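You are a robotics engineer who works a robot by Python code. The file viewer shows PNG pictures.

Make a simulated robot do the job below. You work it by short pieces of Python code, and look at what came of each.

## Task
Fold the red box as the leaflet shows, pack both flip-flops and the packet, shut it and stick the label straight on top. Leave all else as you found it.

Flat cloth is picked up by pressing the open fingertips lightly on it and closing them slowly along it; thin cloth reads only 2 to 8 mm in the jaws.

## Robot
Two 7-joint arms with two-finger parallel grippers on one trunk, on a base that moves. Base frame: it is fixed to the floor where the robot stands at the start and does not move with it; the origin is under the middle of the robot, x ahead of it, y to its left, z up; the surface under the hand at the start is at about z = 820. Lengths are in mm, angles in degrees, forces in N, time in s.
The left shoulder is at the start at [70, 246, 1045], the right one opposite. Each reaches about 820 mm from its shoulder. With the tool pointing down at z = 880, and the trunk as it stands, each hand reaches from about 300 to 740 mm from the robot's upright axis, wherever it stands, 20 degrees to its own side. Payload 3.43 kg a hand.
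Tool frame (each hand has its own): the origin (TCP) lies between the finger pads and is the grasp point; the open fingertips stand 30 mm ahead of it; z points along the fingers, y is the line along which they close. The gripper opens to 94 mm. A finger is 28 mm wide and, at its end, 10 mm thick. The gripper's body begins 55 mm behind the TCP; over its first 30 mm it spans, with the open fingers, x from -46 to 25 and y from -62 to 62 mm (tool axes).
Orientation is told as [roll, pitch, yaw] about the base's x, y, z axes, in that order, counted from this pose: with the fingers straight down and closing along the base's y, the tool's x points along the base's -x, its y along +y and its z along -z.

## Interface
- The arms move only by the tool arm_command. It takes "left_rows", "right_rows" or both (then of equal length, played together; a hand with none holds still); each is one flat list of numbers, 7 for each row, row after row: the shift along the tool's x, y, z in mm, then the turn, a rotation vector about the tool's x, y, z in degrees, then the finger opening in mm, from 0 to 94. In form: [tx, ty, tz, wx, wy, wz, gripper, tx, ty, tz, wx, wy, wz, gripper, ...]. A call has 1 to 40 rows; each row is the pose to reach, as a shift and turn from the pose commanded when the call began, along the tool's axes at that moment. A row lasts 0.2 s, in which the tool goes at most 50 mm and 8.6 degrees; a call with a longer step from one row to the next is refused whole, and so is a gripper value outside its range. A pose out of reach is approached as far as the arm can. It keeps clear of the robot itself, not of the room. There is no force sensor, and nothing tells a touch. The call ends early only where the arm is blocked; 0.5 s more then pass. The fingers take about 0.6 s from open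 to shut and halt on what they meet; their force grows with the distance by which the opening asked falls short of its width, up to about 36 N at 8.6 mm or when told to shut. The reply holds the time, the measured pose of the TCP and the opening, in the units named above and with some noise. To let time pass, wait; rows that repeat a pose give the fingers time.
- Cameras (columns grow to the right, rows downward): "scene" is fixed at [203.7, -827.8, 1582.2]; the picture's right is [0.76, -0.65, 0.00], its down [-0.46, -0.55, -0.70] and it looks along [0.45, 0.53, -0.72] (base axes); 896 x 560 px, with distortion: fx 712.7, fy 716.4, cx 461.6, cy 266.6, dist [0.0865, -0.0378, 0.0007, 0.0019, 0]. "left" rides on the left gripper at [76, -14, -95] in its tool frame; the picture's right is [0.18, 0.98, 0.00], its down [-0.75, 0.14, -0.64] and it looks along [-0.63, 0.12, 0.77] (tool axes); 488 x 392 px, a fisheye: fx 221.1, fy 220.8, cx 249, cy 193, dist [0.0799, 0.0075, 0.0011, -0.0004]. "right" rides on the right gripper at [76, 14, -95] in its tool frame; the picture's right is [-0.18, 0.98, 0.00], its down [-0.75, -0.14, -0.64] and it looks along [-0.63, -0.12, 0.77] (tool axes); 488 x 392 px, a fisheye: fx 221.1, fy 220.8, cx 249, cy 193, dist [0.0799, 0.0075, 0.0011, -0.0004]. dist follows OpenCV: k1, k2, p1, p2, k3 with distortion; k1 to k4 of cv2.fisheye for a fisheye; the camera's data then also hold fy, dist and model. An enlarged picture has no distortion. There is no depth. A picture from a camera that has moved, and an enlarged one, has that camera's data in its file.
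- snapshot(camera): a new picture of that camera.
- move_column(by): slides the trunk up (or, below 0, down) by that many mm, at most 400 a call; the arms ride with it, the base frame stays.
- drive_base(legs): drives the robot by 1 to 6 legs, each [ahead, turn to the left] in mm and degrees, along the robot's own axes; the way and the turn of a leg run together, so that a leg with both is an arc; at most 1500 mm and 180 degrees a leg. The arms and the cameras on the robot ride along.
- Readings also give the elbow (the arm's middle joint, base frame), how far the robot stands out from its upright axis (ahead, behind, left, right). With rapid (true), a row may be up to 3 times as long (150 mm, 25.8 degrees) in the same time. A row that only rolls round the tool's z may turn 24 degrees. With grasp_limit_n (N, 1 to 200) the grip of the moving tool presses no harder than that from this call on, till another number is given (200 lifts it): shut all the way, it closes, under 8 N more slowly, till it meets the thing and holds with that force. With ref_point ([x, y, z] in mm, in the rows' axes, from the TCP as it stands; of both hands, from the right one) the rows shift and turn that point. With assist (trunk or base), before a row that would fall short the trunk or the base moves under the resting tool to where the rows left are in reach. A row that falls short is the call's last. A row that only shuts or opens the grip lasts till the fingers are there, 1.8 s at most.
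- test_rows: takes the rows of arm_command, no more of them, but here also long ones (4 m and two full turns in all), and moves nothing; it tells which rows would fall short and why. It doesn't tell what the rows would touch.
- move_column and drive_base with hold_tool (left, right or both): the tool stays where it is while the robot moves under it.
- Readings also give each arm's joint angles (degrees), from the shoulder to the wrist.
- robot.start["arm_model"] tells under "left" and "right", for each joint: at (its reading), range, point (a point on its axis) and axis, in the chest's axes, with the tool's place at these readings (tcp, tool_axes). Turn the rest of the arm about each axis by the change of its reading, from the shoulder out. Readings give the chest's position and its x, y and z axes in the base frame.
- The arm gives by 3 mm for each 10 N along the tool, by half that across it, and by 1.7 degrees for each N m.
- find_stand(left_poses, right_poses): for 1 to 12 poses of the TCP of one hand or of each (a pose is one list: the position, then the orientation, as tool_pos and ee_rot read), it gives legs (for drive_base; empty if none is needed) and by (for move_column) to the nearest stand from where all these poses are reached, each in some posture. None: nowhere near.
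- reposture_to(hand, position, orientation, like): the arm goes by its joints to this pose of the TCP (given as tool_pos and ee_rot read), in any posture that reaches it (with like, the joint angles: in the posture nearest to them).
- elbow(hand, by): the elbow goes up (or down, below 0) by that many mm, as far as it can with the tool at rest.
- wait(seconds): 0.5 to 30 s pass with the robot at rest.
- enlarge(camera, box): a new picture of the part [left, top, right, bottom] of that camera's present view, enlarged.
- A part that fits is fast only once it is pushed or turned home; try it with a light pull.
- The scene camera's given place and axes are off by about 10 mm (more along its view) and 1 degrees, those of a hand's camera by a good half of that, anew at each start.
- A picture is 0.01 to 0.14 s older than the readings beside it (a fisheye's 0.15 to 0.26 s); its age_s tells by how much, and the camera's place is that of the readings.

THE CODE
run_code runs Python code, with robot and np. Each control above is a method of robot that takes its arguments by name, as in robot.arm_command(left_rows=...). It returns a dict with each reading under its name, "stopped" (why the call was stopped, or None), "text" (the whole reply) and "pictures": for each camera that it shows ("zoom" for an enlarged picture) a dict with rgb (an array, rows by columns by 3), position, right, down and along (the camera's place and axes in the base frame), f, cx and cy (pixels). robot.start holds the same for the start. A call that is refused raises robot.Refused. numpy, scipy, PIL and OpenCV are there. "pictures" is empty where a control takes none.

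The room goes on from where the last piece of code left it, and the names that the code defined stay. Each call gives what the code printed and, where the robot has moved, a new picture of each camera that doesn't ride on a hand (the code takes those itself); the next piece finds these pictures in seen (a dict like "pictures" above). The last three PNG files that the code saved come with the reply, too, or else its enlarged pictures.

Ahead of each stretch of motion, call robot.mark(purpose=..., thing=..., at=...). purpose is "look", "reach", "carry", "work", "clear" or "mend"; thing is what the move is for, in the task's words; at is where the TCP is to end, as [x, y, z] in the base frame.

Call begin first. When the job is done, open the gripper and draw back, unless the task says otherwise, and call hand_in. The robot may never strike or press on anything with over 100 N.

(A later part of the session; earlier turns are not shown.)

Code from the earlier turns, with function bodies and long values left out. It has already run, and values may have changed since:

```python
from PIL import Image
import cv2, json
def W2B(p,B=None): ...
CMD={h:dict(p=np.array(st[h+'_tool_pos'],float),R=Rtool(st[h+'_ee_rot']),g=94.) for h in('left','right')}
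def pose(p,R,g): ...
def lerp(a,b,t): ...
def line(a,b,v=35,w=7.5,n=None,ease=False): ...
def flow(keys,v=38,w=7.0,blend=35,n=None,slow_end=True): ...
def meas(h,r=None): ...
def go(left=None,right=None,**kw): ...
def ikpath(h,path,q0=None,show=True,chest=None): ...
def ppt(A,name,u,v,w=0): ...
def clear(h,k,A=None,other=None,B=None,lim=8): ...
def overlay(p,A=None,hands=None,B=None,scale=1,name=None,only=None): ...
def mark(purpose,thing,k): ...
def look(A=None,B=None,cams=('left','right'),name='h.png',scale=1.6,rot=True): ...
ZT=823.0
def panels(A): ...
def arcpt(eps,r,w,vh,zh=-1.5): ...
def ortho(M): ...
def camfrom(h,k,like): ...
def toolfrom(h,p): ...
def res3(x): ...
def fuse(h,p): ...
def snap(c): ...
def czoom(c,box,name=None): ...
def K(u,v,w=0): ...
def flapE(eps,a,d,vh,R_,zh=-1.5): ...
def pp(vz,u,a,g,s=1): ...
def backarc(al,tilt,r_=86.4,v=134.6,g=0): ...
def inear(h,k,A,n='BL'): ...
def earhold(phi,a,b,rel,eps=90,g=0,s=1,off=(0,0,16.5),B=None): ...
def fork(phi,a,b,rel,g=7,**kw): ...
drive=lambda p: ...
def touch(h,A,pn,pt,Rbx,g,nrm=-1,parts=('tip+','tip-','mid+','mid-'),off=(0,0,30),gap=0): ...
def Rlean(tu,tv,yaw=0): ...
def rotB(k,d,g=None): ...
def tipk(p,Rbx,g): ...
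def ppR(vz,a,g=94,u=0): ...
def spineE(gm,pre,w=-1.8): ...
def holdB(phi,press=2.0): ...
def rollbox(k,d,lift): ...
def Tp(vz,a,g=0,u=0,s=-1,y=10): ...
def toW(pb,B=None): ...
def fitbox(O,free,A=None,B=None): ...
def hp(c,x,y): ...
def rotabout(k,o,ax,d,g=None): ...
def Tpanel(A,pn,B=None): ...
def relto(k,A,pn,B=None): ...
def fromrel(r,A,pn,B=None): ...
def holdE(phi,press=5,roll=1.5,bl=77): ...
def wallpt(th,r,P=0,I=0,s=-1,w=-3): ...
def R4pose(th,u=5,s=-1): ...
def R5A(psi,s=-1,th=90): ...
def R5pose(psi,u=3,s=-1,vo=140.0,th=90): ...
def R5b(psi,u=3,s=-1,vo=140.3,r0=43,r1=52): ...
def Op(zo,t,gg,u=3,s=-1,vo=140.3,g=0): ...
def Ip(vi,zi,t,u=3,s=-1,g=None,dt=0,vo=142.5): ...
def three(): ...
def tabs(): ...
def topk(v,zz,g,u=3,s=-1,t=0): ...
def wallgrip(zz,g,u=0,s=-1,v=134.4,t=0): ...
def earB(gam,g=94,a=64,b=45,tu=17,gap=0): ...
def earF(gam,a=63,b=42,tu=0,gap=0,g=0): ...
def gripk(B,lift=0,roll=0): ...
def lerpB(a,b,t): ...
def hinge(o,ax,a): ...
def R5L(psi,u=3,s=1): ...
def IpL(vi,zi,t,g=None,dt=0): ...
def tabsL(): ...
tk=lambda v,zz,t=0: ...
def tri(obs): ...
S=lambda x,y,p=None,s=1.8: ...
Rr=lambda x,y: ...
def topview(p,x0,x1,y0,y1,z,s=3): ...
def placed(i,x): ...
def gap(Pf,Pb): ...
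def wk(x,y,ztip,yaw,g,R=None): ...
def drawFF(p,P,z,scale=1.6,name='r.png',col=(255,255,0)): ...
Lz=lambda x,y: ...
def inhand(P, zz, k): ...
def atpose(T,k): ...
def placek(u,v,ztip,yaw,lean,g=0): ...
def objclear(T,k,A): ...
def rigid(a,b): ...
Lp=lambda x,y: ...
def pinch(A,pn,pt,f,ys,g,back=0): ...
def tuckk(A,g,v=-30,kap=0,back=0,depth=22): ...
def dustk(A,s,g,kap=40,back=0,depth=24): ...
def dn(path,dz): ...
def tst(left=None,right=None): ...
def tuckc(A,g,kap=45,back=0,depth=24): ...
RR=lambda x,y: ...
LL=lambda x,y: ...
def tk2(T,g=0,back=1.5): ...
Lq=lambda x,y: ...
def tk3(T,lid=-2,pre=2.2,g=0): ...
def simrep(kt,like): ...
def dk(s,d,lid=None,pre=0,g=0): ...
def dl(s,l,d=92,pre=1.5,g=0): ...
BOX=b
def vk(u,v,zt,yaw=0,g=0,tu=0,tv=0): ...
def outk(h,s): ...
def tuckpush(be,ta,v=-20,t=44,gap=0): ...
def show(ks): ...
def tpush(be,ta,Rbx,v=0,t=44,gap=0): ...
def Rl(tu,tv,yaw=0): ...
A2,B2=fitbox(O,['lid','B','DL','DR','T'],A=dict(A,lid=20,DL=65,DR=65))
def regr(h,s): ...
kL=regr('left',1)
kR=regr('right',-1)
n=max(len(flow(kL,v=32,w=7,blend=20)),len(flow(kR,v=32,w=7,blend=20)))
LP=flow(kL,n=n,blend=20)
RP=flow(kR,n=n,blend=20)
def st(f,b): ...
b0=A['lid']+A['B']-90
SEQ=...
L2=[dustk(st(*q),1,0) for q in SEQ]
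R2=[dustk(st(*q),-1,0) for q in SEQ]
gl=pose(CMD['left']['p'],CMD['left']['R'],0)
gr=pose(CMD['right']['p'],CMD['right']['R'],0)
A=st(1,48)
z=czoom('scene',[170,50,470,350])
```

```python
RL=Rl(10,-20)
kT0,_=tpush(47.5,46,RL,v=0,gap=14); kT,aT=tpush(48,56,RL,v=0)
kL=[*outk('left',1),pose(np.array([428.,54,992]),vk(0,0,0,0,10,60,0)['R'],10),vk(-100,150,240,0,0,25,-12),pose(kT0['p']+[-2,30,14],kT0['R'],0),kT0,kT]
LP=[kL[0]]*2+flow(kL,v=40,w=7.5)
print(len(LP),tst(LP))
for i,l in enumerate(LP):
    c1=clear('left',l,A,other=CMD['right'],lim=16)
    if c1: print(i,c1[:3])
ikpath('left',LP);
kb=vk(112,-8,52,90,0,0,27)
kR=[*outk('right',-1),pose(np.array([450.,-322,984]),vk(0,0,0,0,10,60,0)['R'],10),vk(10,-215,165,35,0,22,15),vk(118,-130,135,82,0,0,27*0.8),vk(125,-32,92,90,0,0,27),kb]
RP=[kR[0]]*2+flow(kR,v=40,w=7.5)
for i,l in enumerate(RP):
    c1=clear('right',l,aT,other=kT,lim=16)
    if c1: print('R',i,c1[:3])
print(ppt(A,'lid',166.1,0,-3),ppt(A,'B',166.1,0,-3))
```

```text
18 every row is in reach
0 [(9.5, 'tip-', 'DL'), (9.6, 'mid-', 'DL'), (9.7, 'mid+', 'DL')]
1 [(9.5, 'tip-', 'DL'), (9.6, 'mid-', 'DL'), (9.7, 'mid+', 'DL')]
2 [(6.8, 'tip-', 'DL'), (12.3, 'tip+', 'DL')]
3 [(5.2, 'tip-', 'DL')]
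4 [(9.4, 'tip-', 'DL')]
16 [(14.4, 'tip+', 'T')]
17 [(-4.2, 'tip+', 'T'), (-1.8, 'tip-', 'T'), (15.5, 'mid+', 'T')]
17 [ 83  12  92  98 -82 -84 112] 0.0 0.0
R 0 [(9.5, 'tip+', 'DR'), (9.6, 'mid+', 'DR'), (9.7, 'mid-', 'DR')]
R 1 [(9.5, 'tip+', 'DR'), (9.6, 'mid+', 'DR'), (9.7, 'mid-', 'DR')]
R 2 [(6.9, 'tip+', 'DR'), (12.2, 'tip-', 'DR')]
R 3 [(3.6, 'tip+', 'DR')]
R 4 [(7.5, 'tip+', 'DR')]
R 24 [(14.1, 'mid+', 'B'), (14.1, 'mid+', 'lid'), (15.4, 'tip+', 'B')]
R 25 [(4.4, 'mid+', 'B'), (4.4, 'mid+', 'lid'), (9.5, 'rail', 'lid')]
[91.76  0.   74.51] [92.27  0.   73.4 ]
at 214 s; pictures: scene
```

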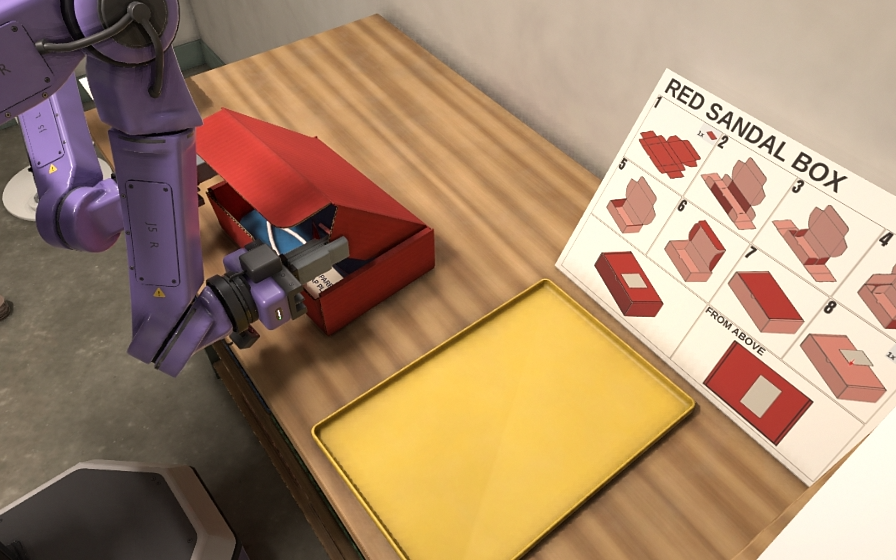

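```python
kL[1]=pose(kL[1]['p']-kL[1]['R'][:,2]*6,kL[1]['R'],22)
LP=[kL[0]]*2+flow(kL,v=40,w=7.5)
mark('reach','red box tuck flap',LP[-1])
r=go(left=LP)
A=dict(aT)
z=czoom('scene',[170,50,470,350]); overlay(z,A,scale=1.8,name='z1.png')
P1=look(A)
```

```text
t 217.7 stopped: None chest [-0.4, -0.8, 1244.3]
  left pos [ 445.4 -120.2 1038.7] err(box axes) [ 0.45 -1.79  0.41] rot err [-0.2  -0.1  -0.01] g 0.1 q [ 82  12  92  98 -82 -85 112]
  right pos [ 469.5 -252.2  950. ] err(box axes) [-1.39 -0.34  2.17] rot err [-0.17 -0.25  0.14] g 2.1 q [102 -12  -7 122 -40 135 -36]
at 218 s; pictures: scene, z1.png, h.png
```

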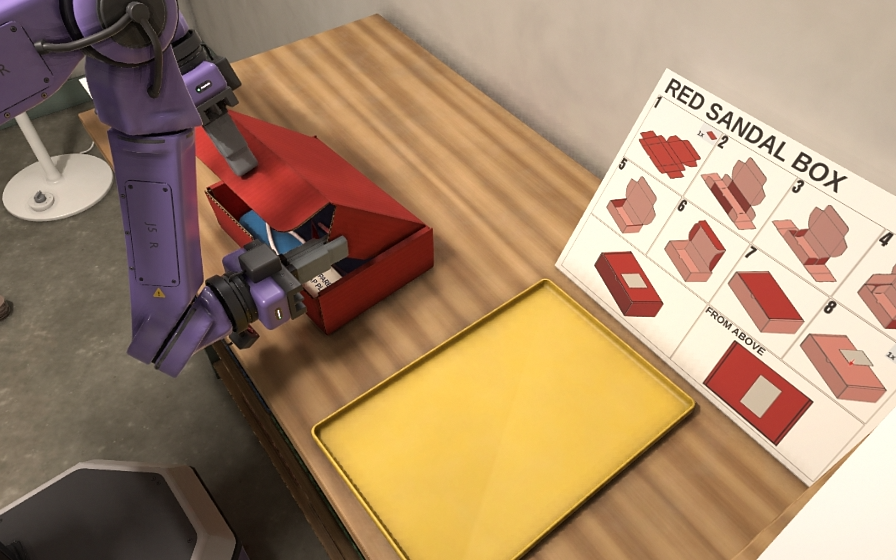

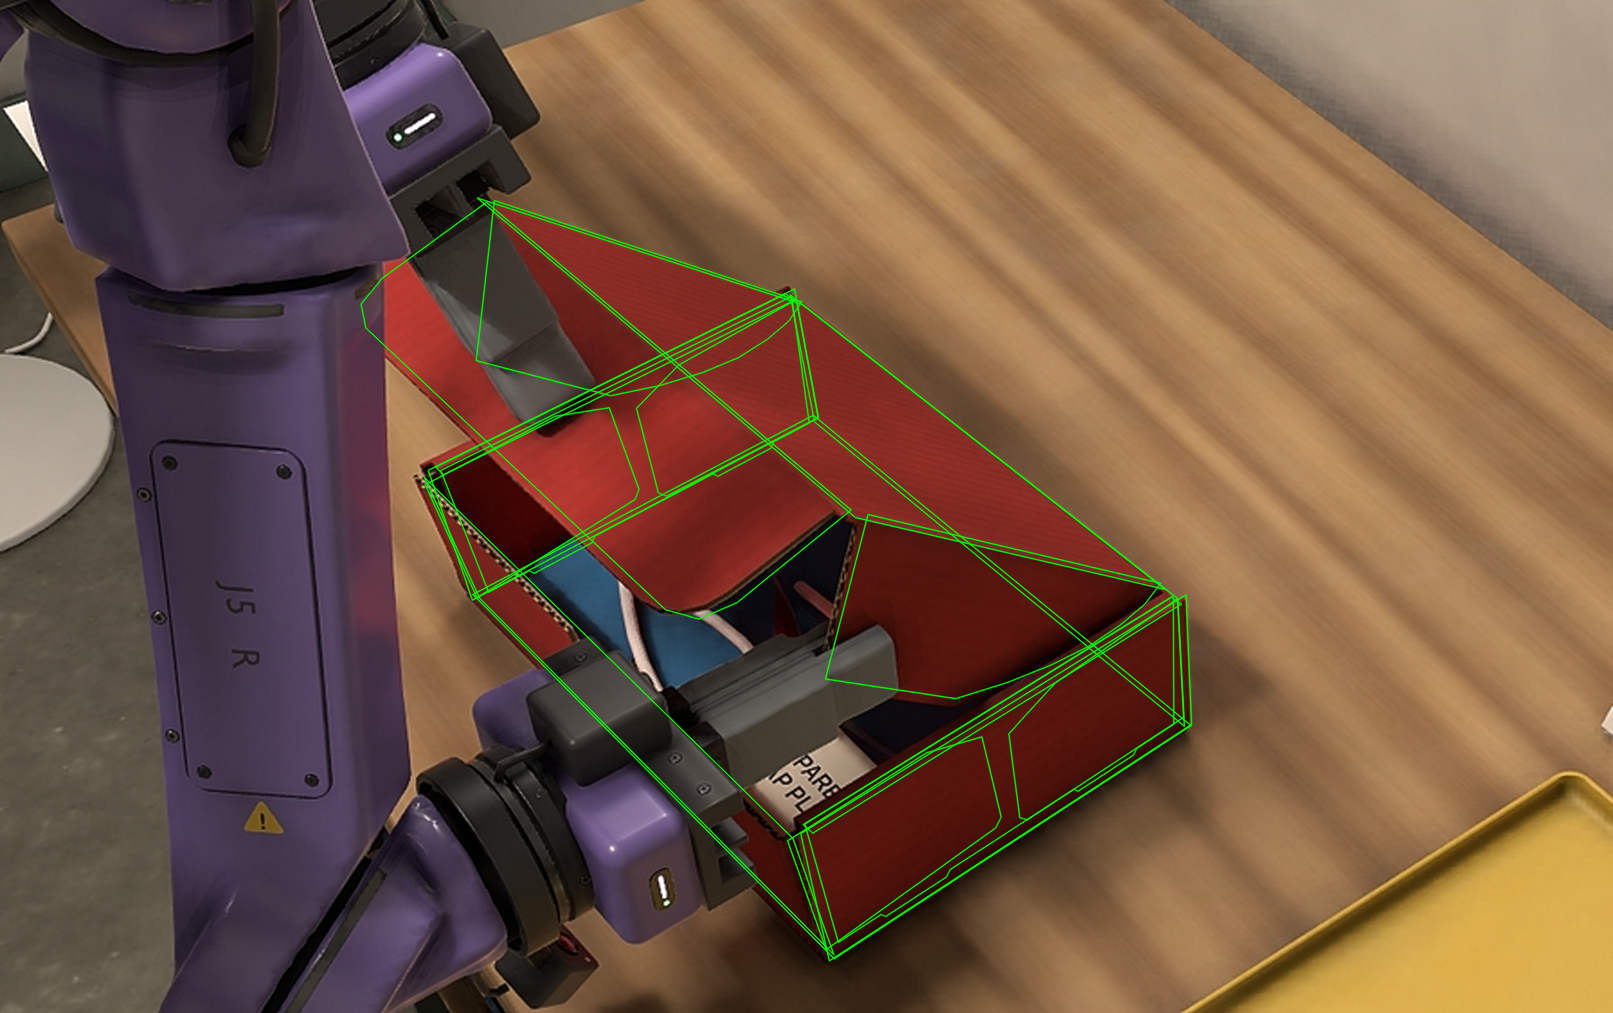

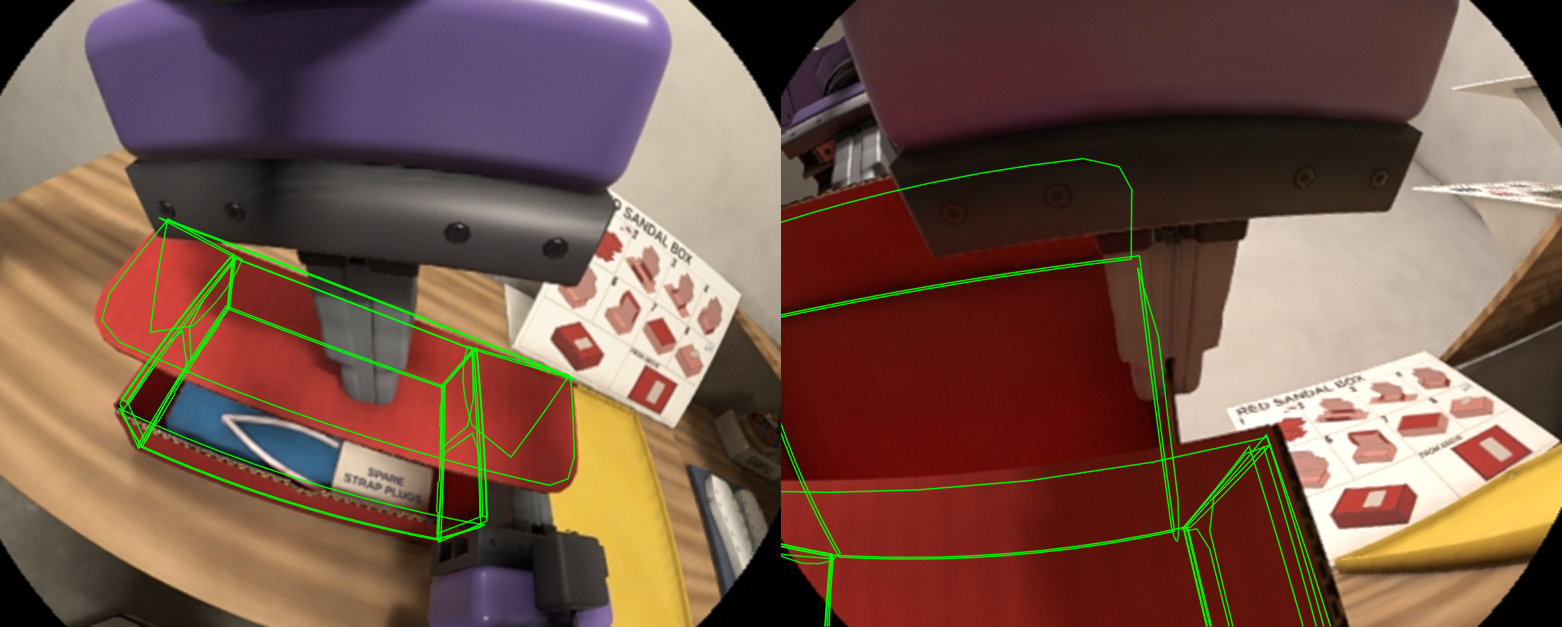

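```python
kb=vk(111,-8,52,90,0,0,27)
kR=[*outk('right',-1),pose(np.array([446.,-322,986]),vk(0,0,0,0,10,60,0)['R'],10),vk(10,-215,165,35,0,22,15),vk(118,-130,135,82,0,0,27*0.8),vk(125,-32,92,90,0,0,27),kb]
kR[1]=pose(kR[1]['p']-kR[1]['R'][:,2]*8,kR[1]['R'],22)
RP=[kR[0]]*2+flow(kR,v=40,w=7.5)
t=tst(right=RP); print(t)
for i,l in enumerate(RP):
    c1=clear('right',l,A,other=CMD['left'],lim=10)
    if c1: print('R',i,c1[:3])
if t.startswith('every'):
    mark('reach','red box back wall',RP[-1])
    r=go(right=RP)
    z=czoom('scene',[170,50,470,350]); overlay(z,A,scale=1.8,name='z1.png')
    P1=look(A)
```

```text
every row is in reach
R 0 [(9.5, 'tip+', 'DR'), (9.6, 'mid+', 'DR'), (9.7, 'mid-', 'DR')]
R 1 [(9.5, 'tip+', 'DR'), (9.6, 'mid+', 'DR'), (9.7, 'mid-', 'DR')]
R 2 [(7.8, 'tip+', 'DR')]
R 25 [(3.4, 'mid+', 'B'), (3.4, 'mid+', 'lid'), (8.8, 'tip+', 'B')]
t 224.3 stopped: None chest [-0.5, -1.1, 1242.3]
  left pos [ 445.2 -118.8 1038.9] err(box axes) [ 0.3  -0.39  0.61] rot err [ 0.   -0.    0.03] g 0.1 q [ 83  12  93  98 -82 -85 112]
  right pos [ 648.4 -143.5  901.3] err(box axes) [ 0.62 -0.89 -0.43] rot err [ 0.1  -0.18 -0.06] g 0.0 q [  92  -12  -28   40 -138   78   42]
at 224 s; pictures: scene, z1.png, h.png
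```

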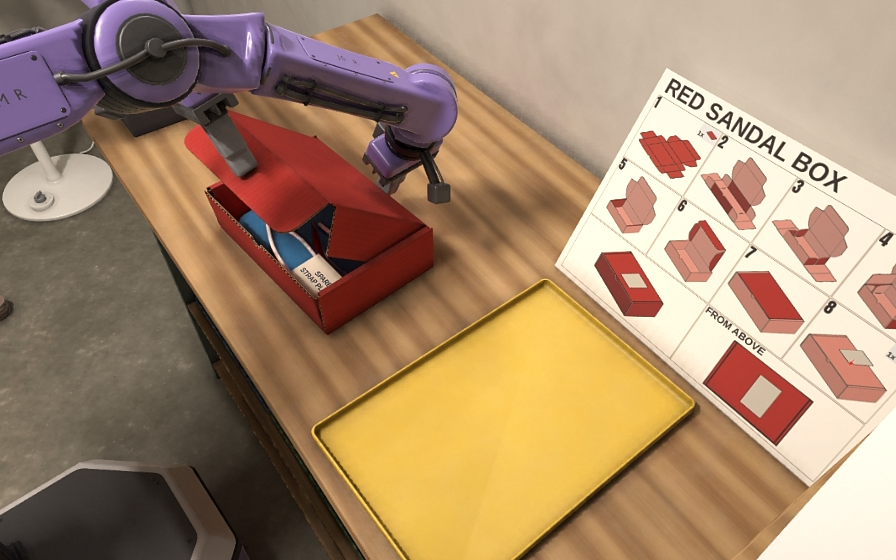

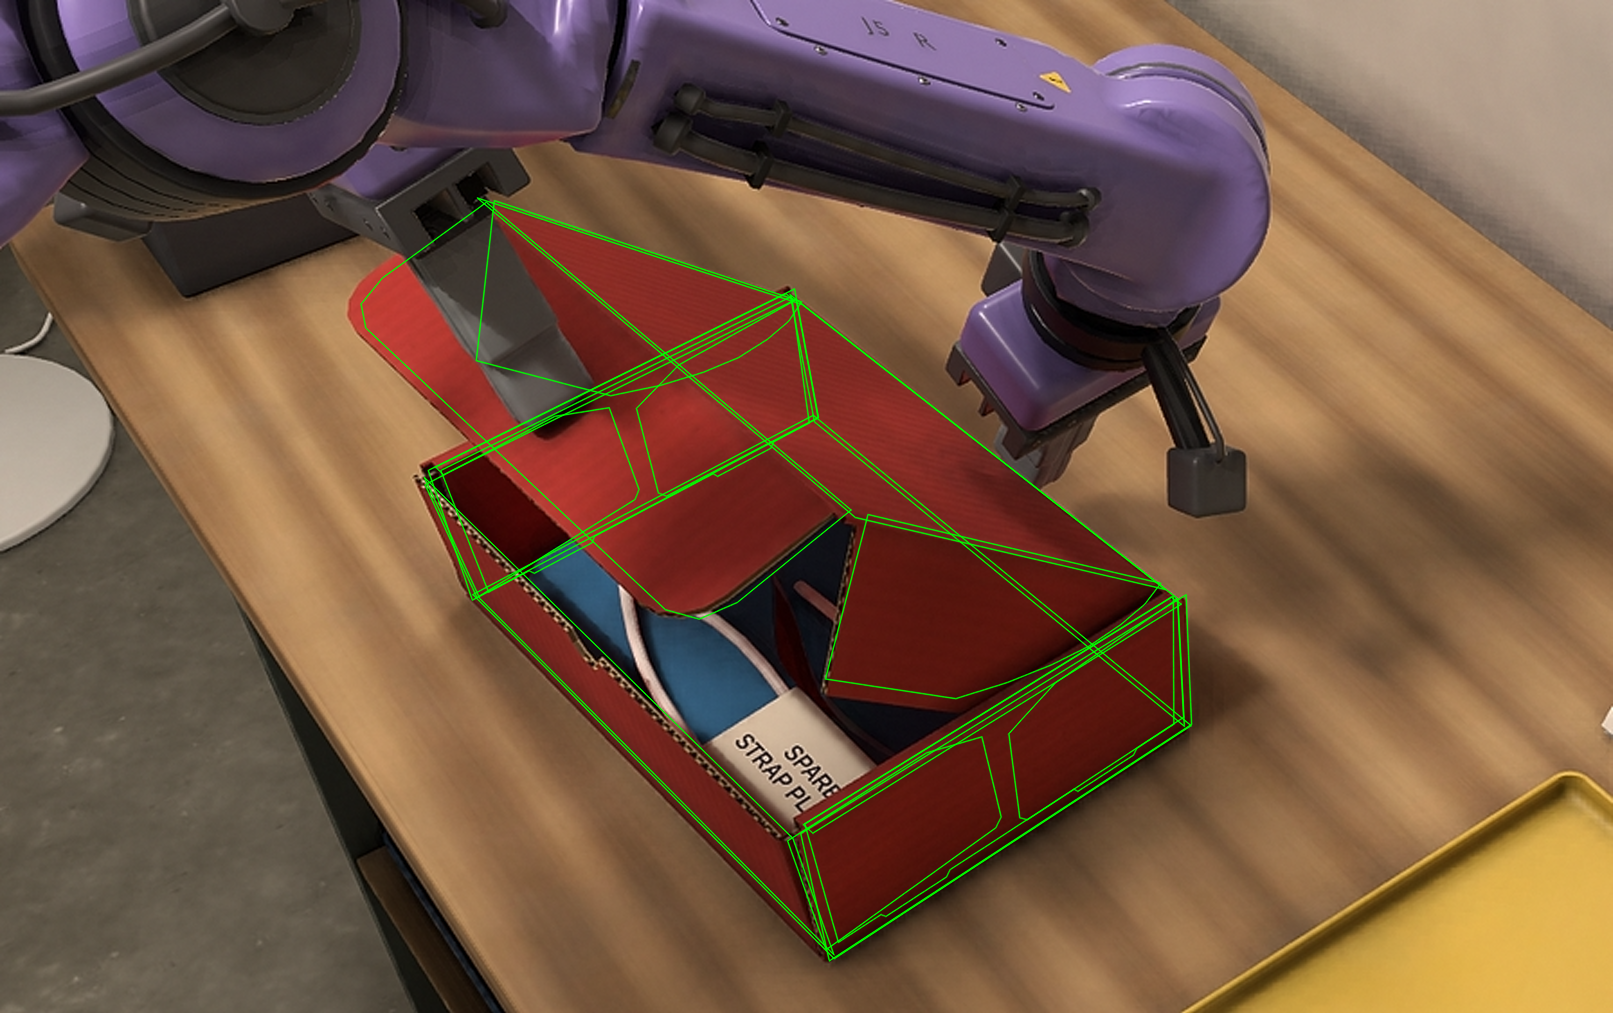

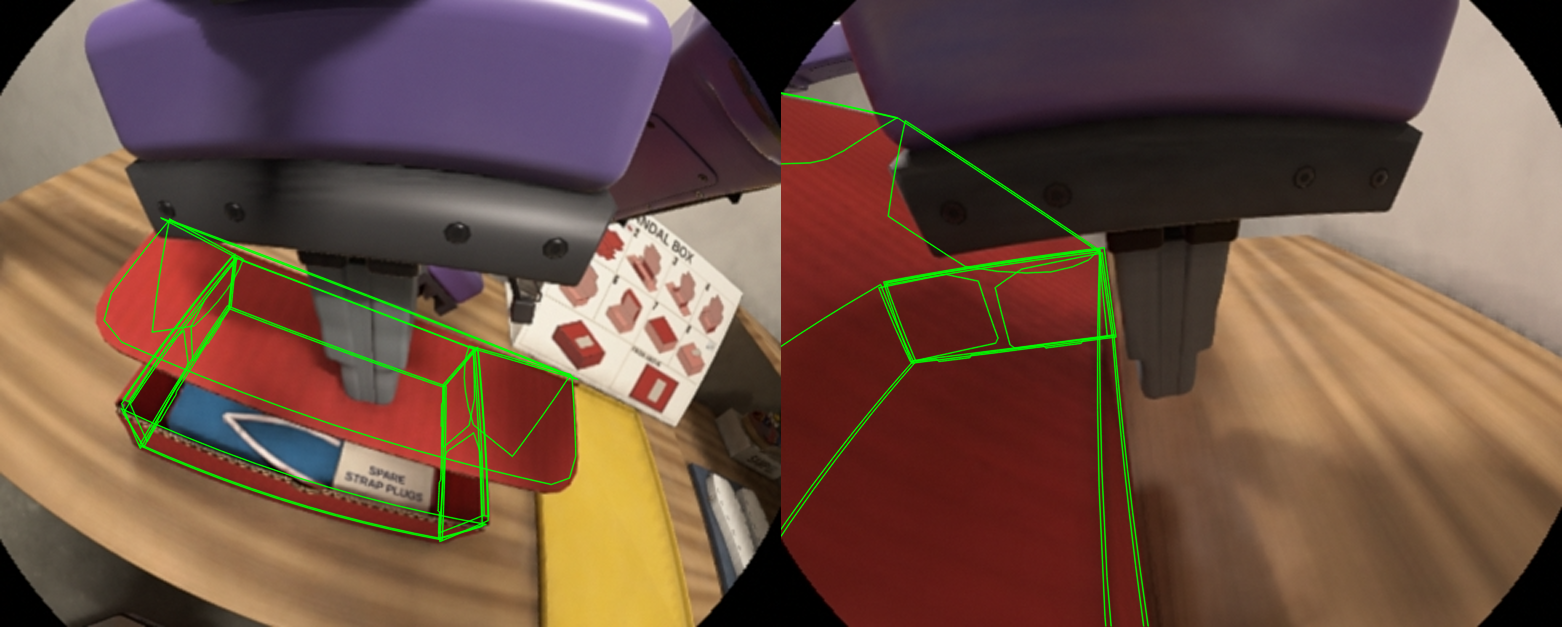

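```python
BOX['c']=BOX['c']+np.array([-1.5,0.3])
kb2=vk(107,-8,52,90,0,0,27)
SQ=[(48.5,60),(49,66),(50,74),(52,82),(55,90),(58,96),(61,101),(63.5,103)]
ex=[tpush(b,t,RL,v=0) for b,t in SQ]; LP=[e[0] for e in ex]
RP=line(CMD['right'],kb2,n=2)
print(tst(LP,RP))
mark('work','red box tuck flap',LP[-1])
r=go(left=LP,right=RP)
A=dict(ex[-1][1])
z=czoom('scene',[190,110,450,350]); overlay(z,A,scale=1.7,name='z1.png')
P1=look(A)
```

```text
every row is in reach
t 226.4 stopped: None chest [-0.5, -0.0, 1244.8]
  left pos [ 433.2 -119.8  966.8] err(box axes) [-2.26 -1.29  2.3 ] rot err [-0.2   0.2  -0.21] g 0.1 q [ 75  12  88  97 -92 -78 111]
  right pos [ 643.7 -141.9  903.4] err(box axes) [1.47 0.53 1.67] rot err [ 0.   -0.27  0.29] g 0.0 q [  94  -13  -28   43 -138   77   41]
at 227 s; pictures: scene, z1.png, h.png
```

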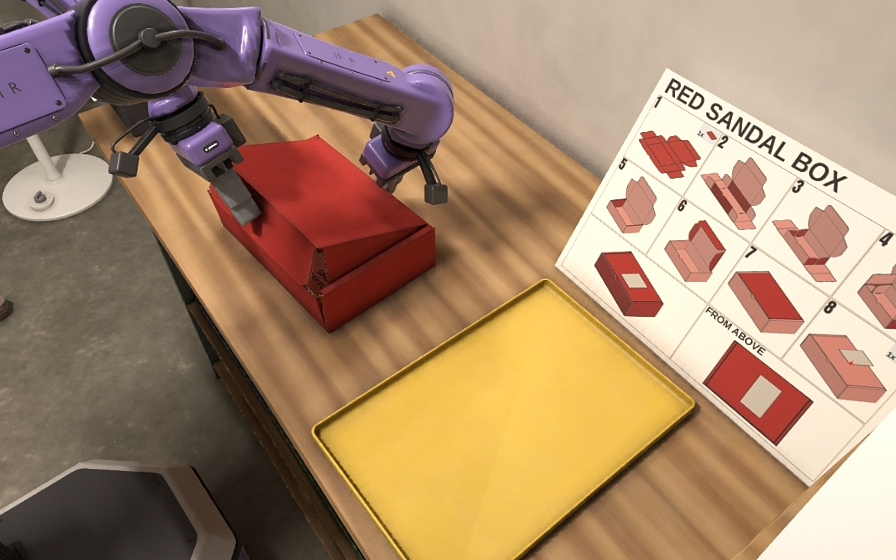

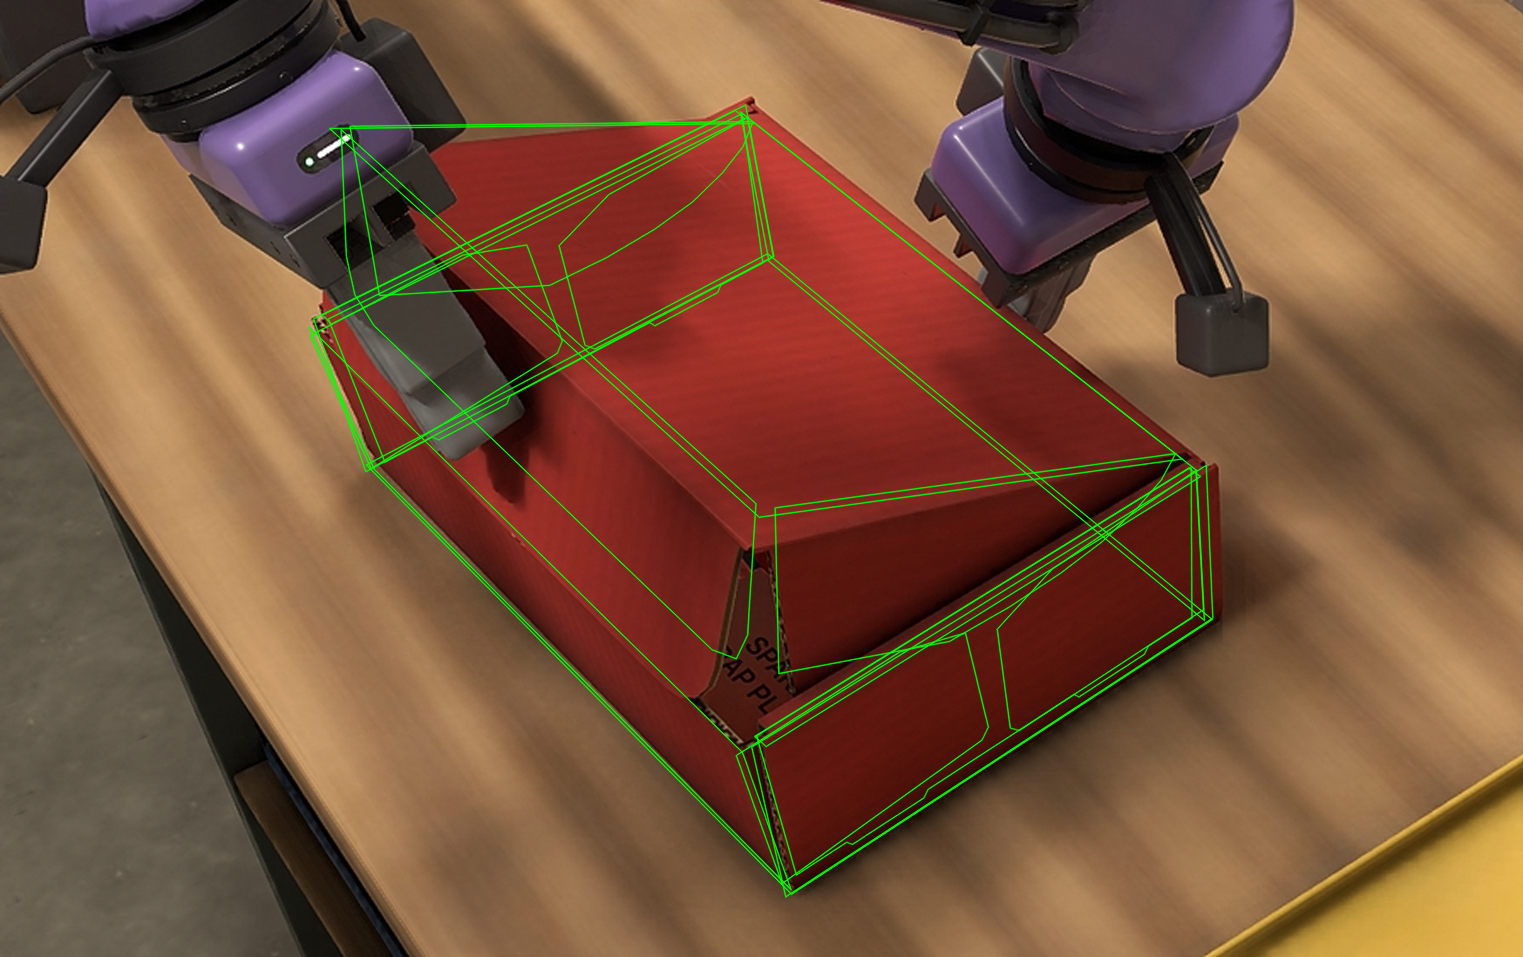

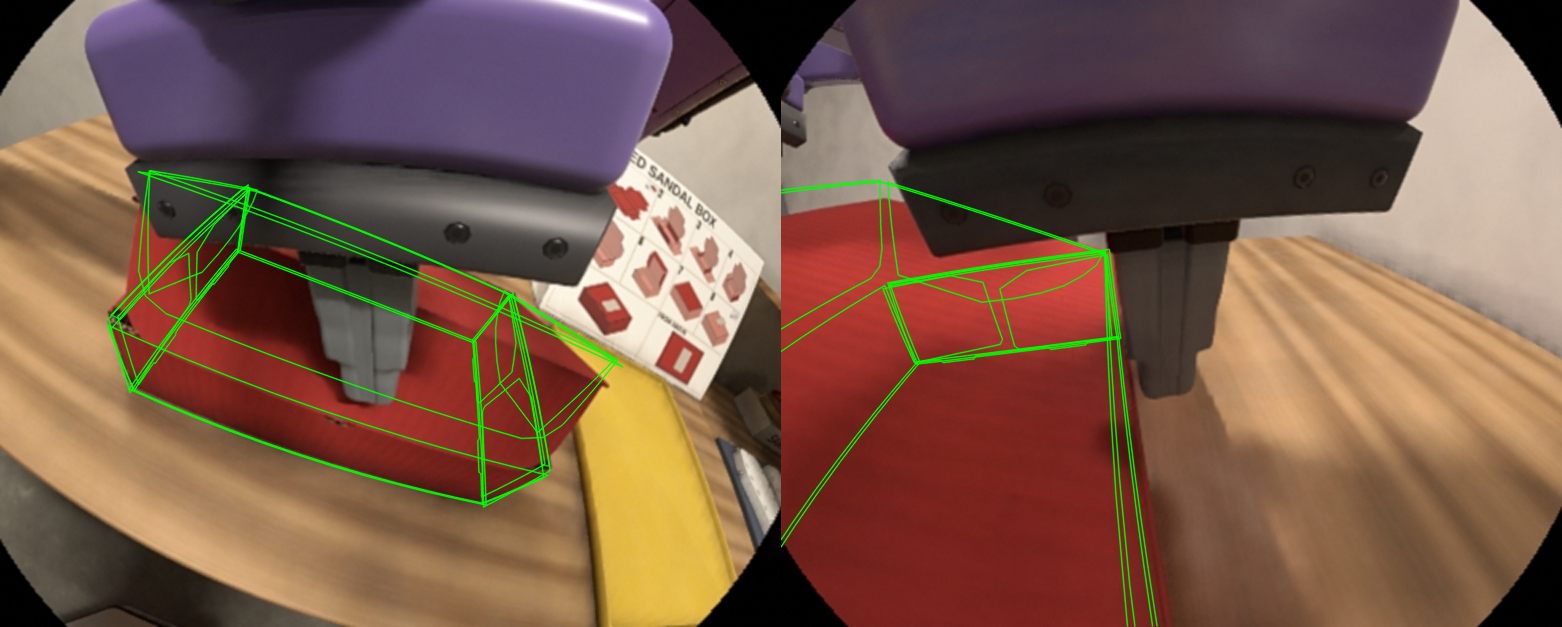

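```python
z2=czoom('scene',[285,235,365,305]); Image.fromarray(cv2.resize(z2['rgb'],None,fx=1.4,fy=1.4,interpolation=cv2.INTER_CUBIC)).save('z2.png')
z3=czoom('scene',[195,165,315,295]); Image.fromarray(cv2.resize(z3['rgb'],None,fx=1.3,fy=1.3,interpolation=cv2.INTER_CUBIC)).save('z3.png')
zl=czoom('left',[90,50,440,300]); Image.fromarray(cv2.resize(zl['rgb'],None,fx=1.7,fy=1.7,interpolation=cv2.INTER_CUBIC)[::-1,::-1]).save('z4.png')
print(z2['rgb'].shape,z3['rgb'].shape,zl['rgb'].shape)
```

```text
(563, 896, 3) (563, 896, 3) (488, 488, 3)
at 227 s; pictures: z2.png, z3.png, z4.png
```

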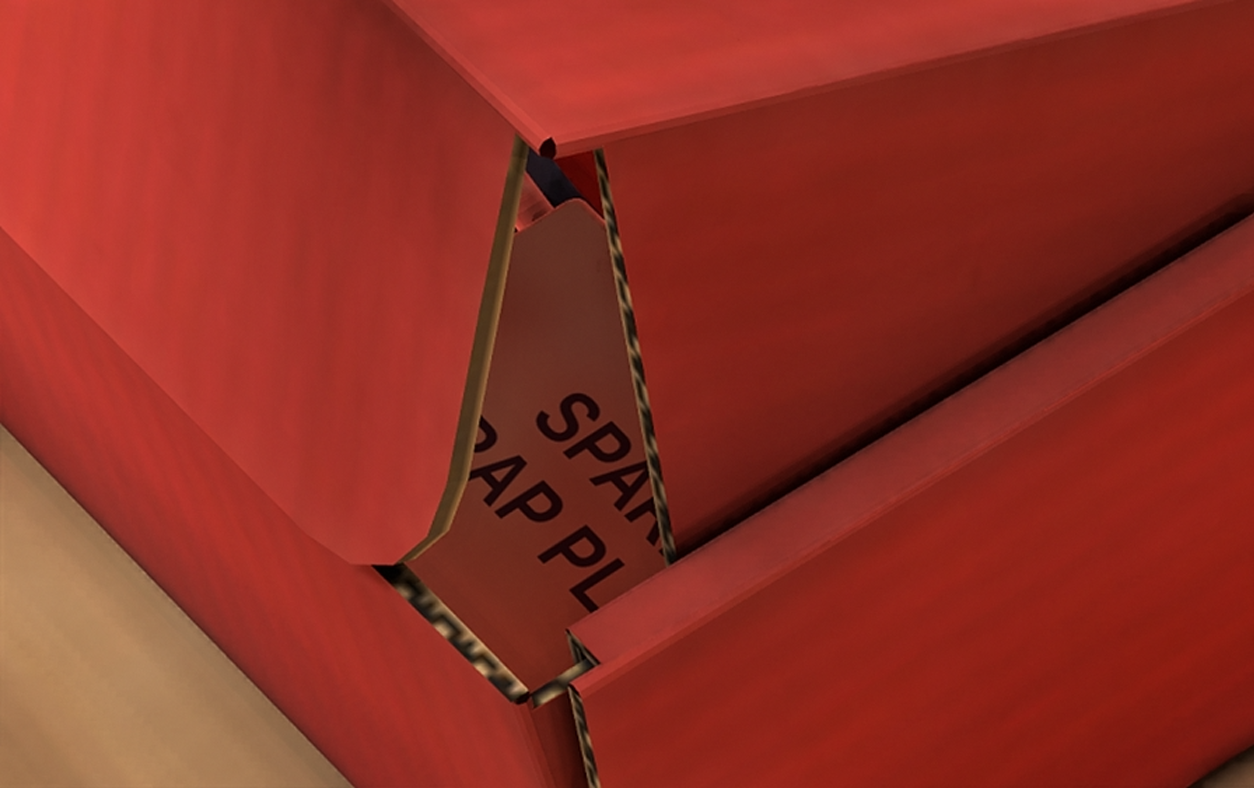

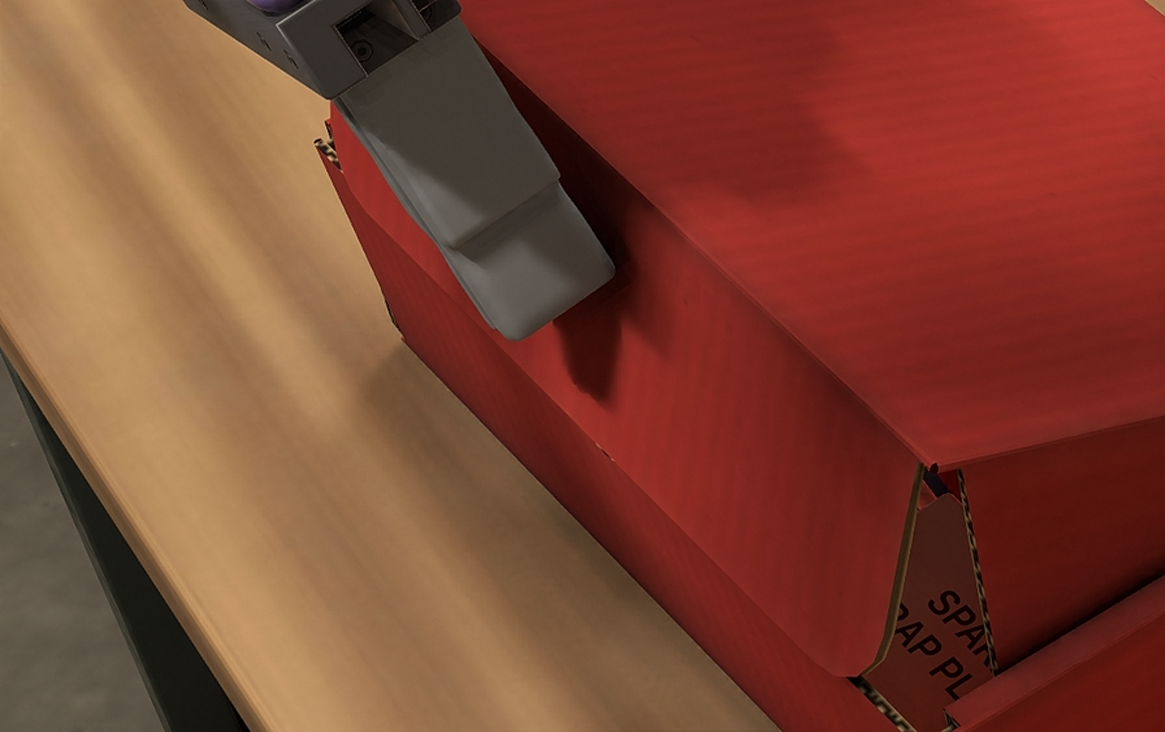

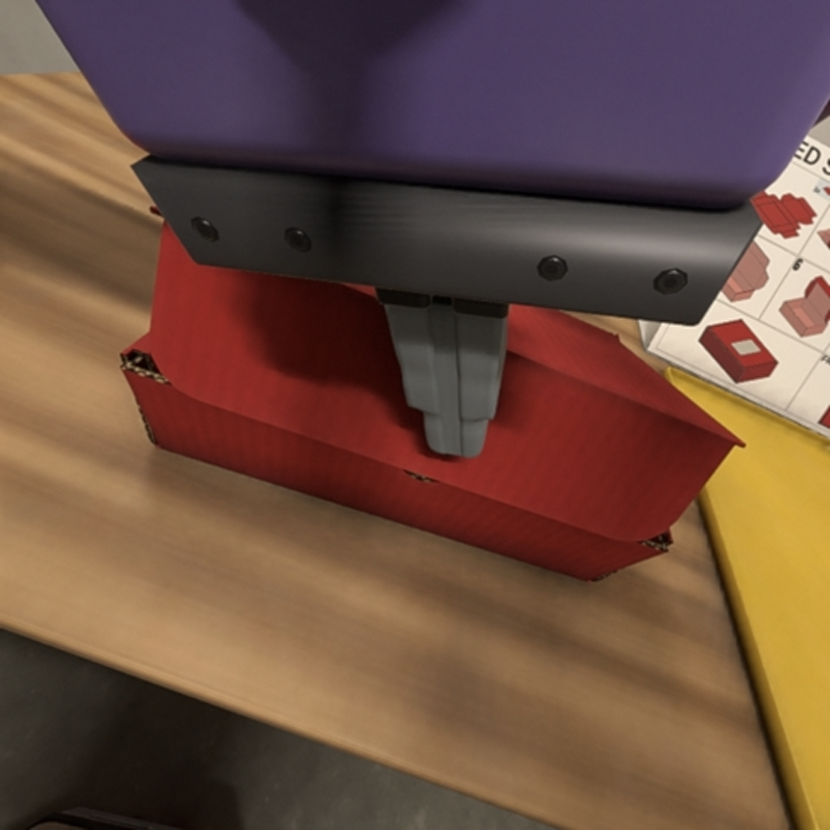

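```python
z=czoom('scene',[190,110,450,350])
O=[(z2,1.4,(547,147),'lid',(344.5,-126.4,-1.5)),(z2,1.4,(446,520),'T',(394.6,-122,-1.5)),(z2,1.4,(522,142),'T',(346,-122,-1.5)),
(z2,1.4,(523,695),'F',None),(z,1.7,(1217,465),'SR',None)]
for n in('F','SR','SL','B','PR'): print(n,np.round(panels(A)[n][1],1).tolist())
Image.fromarray(cv2.resize(z['rgb'],None,fx=1.7,fy=1.7,interpolation=cv2.INTER_CUBIC)).save('z1.png')
P1=look(None)
```

```text
F [[-91.2, -134.8], [-91.2, 134.8], [-165.6, 134.8], [-165.6, -134.8]]
SR [[-92.7, -137.5], [92.7, -137.5], [92.7, -213.2], [-92.7, -213.2]]
SL [[-92.7, 137.5], [92.7, 137.5], [92.7, 213.2], [-92.7, 213.2]]
B [[91.2, -134.8], [91.2, 134.8], [166.1, 134.8], [166.1, -134.8]]
PR [[-88.7, -213.2], [88.7, -213.2], [88.7, -219.4], [-88.7, -219.4]]
at 227 s; pictures: z1.png, h.png
```

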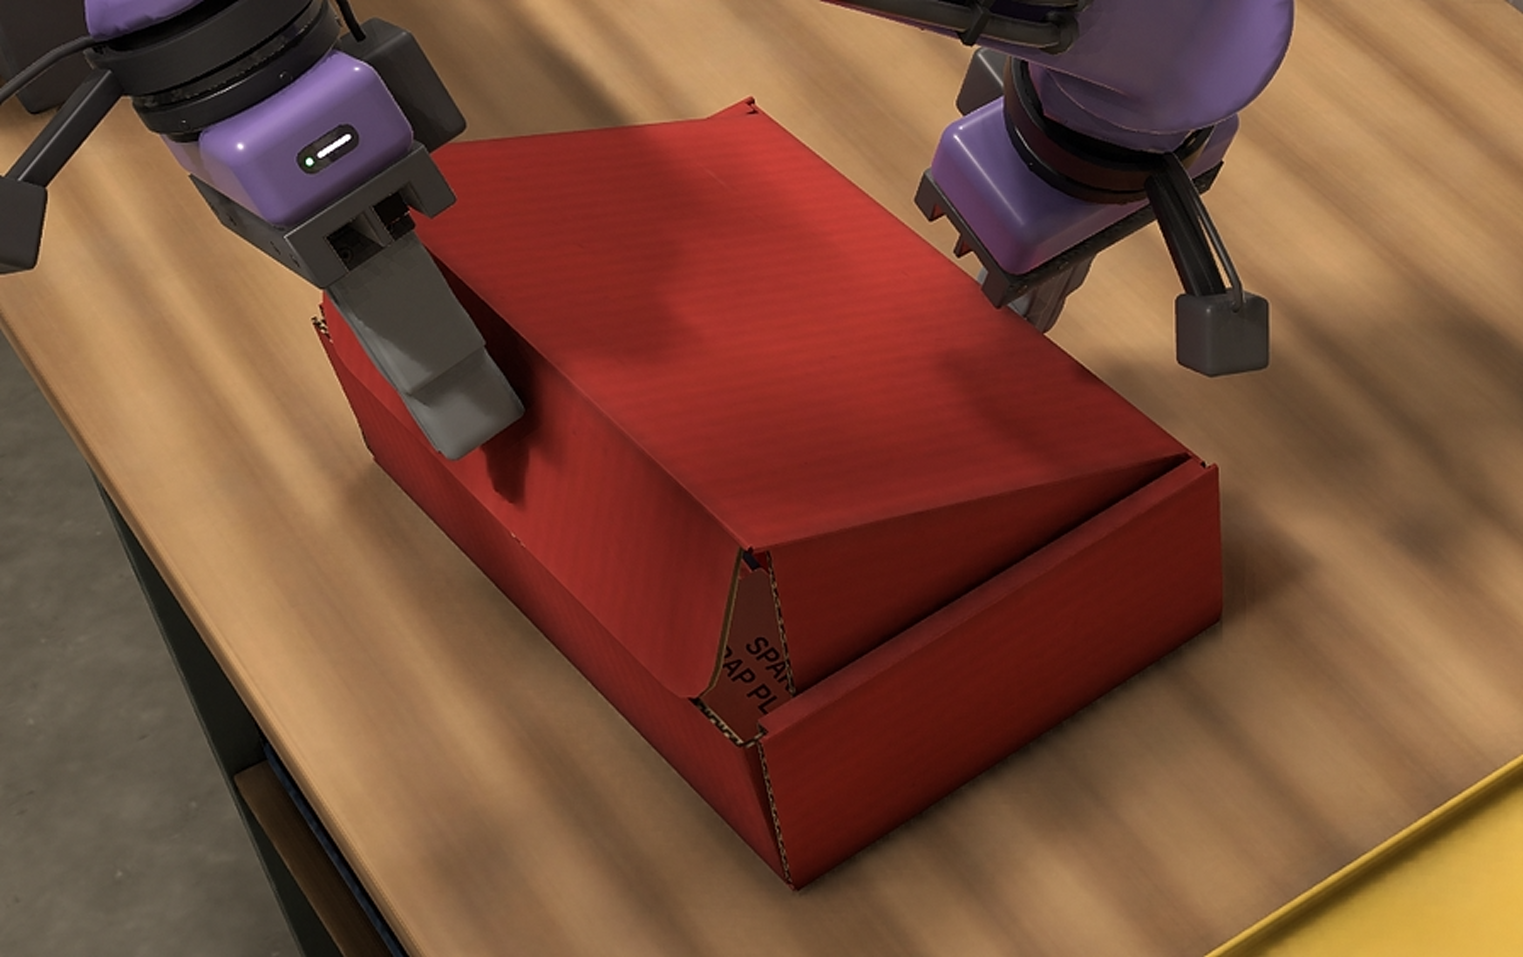

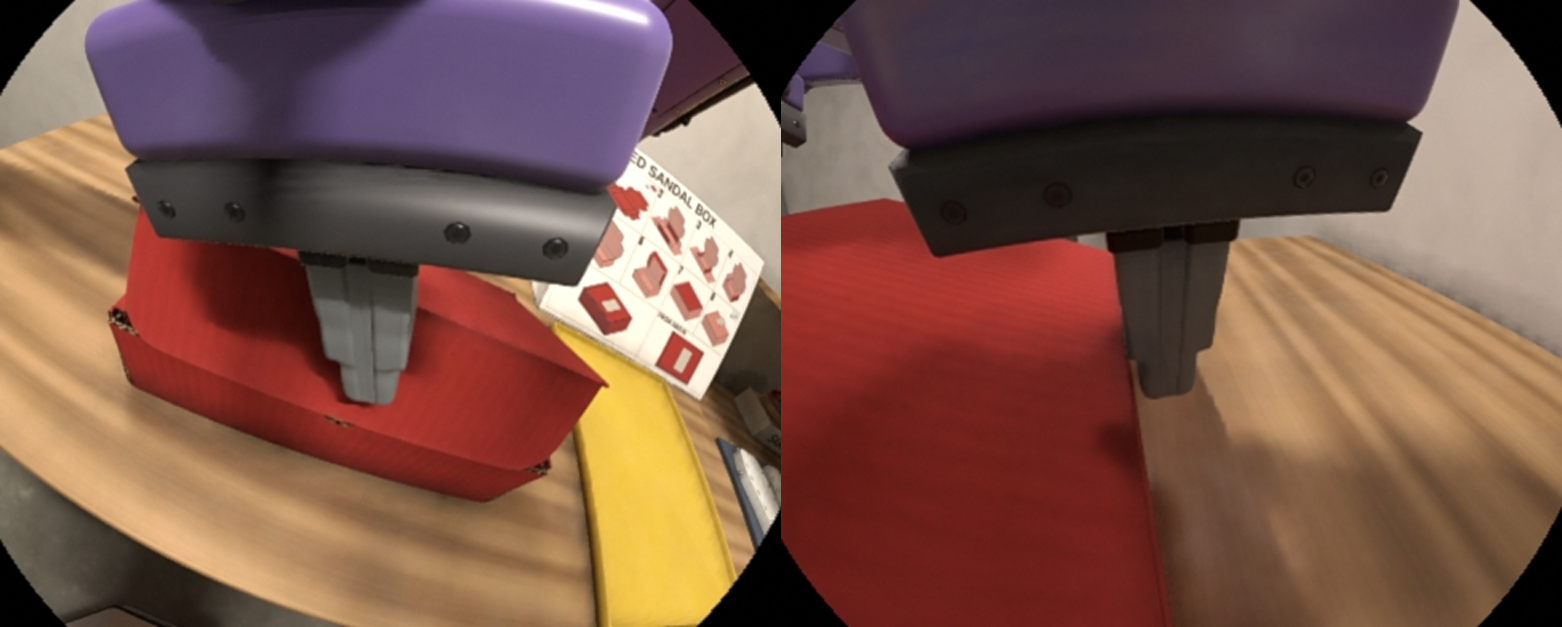

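```python
O=[(z2,1.4,(547,147),'lid',(344.5,-126.4,-1.5)),(z2,1.4,(446,520),'T',(394.6,-122,-1.5)),(z2,1.4,(522,142),'T',(346,-122,-1.5)),
(z2,1.4,(523,697),'F',(-165.6,-134.8,-1.5)),(z3,1.3,(322,143),'F',(-165.6,134.8,-1.5)),(z,1.7,(1215,466),'SR',(92.7,-213.2,-1.5)),(z2,1.4,(574,689),'SR',(-92.7,-213.2,-1.5)),
(z,1.7,(795,888),'SR',(-92.7,-137.5,-3)),(z,1.7,(1221,620),'SR',(92.7,-137.5,-3)),(z,1.7,(751,99),'SL',(92.7,213.2,-1.5)),(z,1.7,(1188,456),'lid',(166.1,-126.4,-1.5)),(z,1.7,(757,112),'lid',(166.1,126.4,-1.5))]
A2,B2=fitbox(O,['x','y','yaw','lid','B','F','T'],A=dict(A,lid=72,T=90))
overlay(z,A2,hands={'left':meas('left')},B=B2,scale=1.7,name='z1.png'); P1=look(A2,B2)
be=A2['lid']+A2['B']-90; print('beta',be)
print('hinge',ppt(A2,'lid',166.1,0,-1.5),'E',ppt(A2,'lid',344.5,0,-1.5),'tip',ppt(A2,'T',413,0,-1.5),'F top',ppt(A2,'F',-165.6,0,-1.5))
m=meas('left'); c=m['p']+m['R']@[-14,10,30]; cb=W2B(c,B2)-[0,0,ZT]; print('contact',cb)
T,poly=panels(A2)['T']; print('on tuck',np.linalg.inv(T)@np.r_[cb,1]-[344.5,0,0,0])
```

```text
{'x': 537.9, 'y': -123.8, 'yaw': 1.8, 'lid': 67.0, 'B': 91.5, 'F': 86.0, 'T': 89.7} res [0.64 0.84 0.21 0.81 0.6  1.16 0.41 2.15 1.   0.62 1.61 2.08]
beta 68.53730711693697
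hinge [89.23  0.   73.37] E [-76.8    0.   138.64] tip [-102.26    0.     75.08] F top [-96.41   0.    72.71]
contact [-85.39   6.43 115.04]
on tuck [25.14  6.43 -0.66  1.  ]
at 227 s; pictures: z1.png, h.png
```

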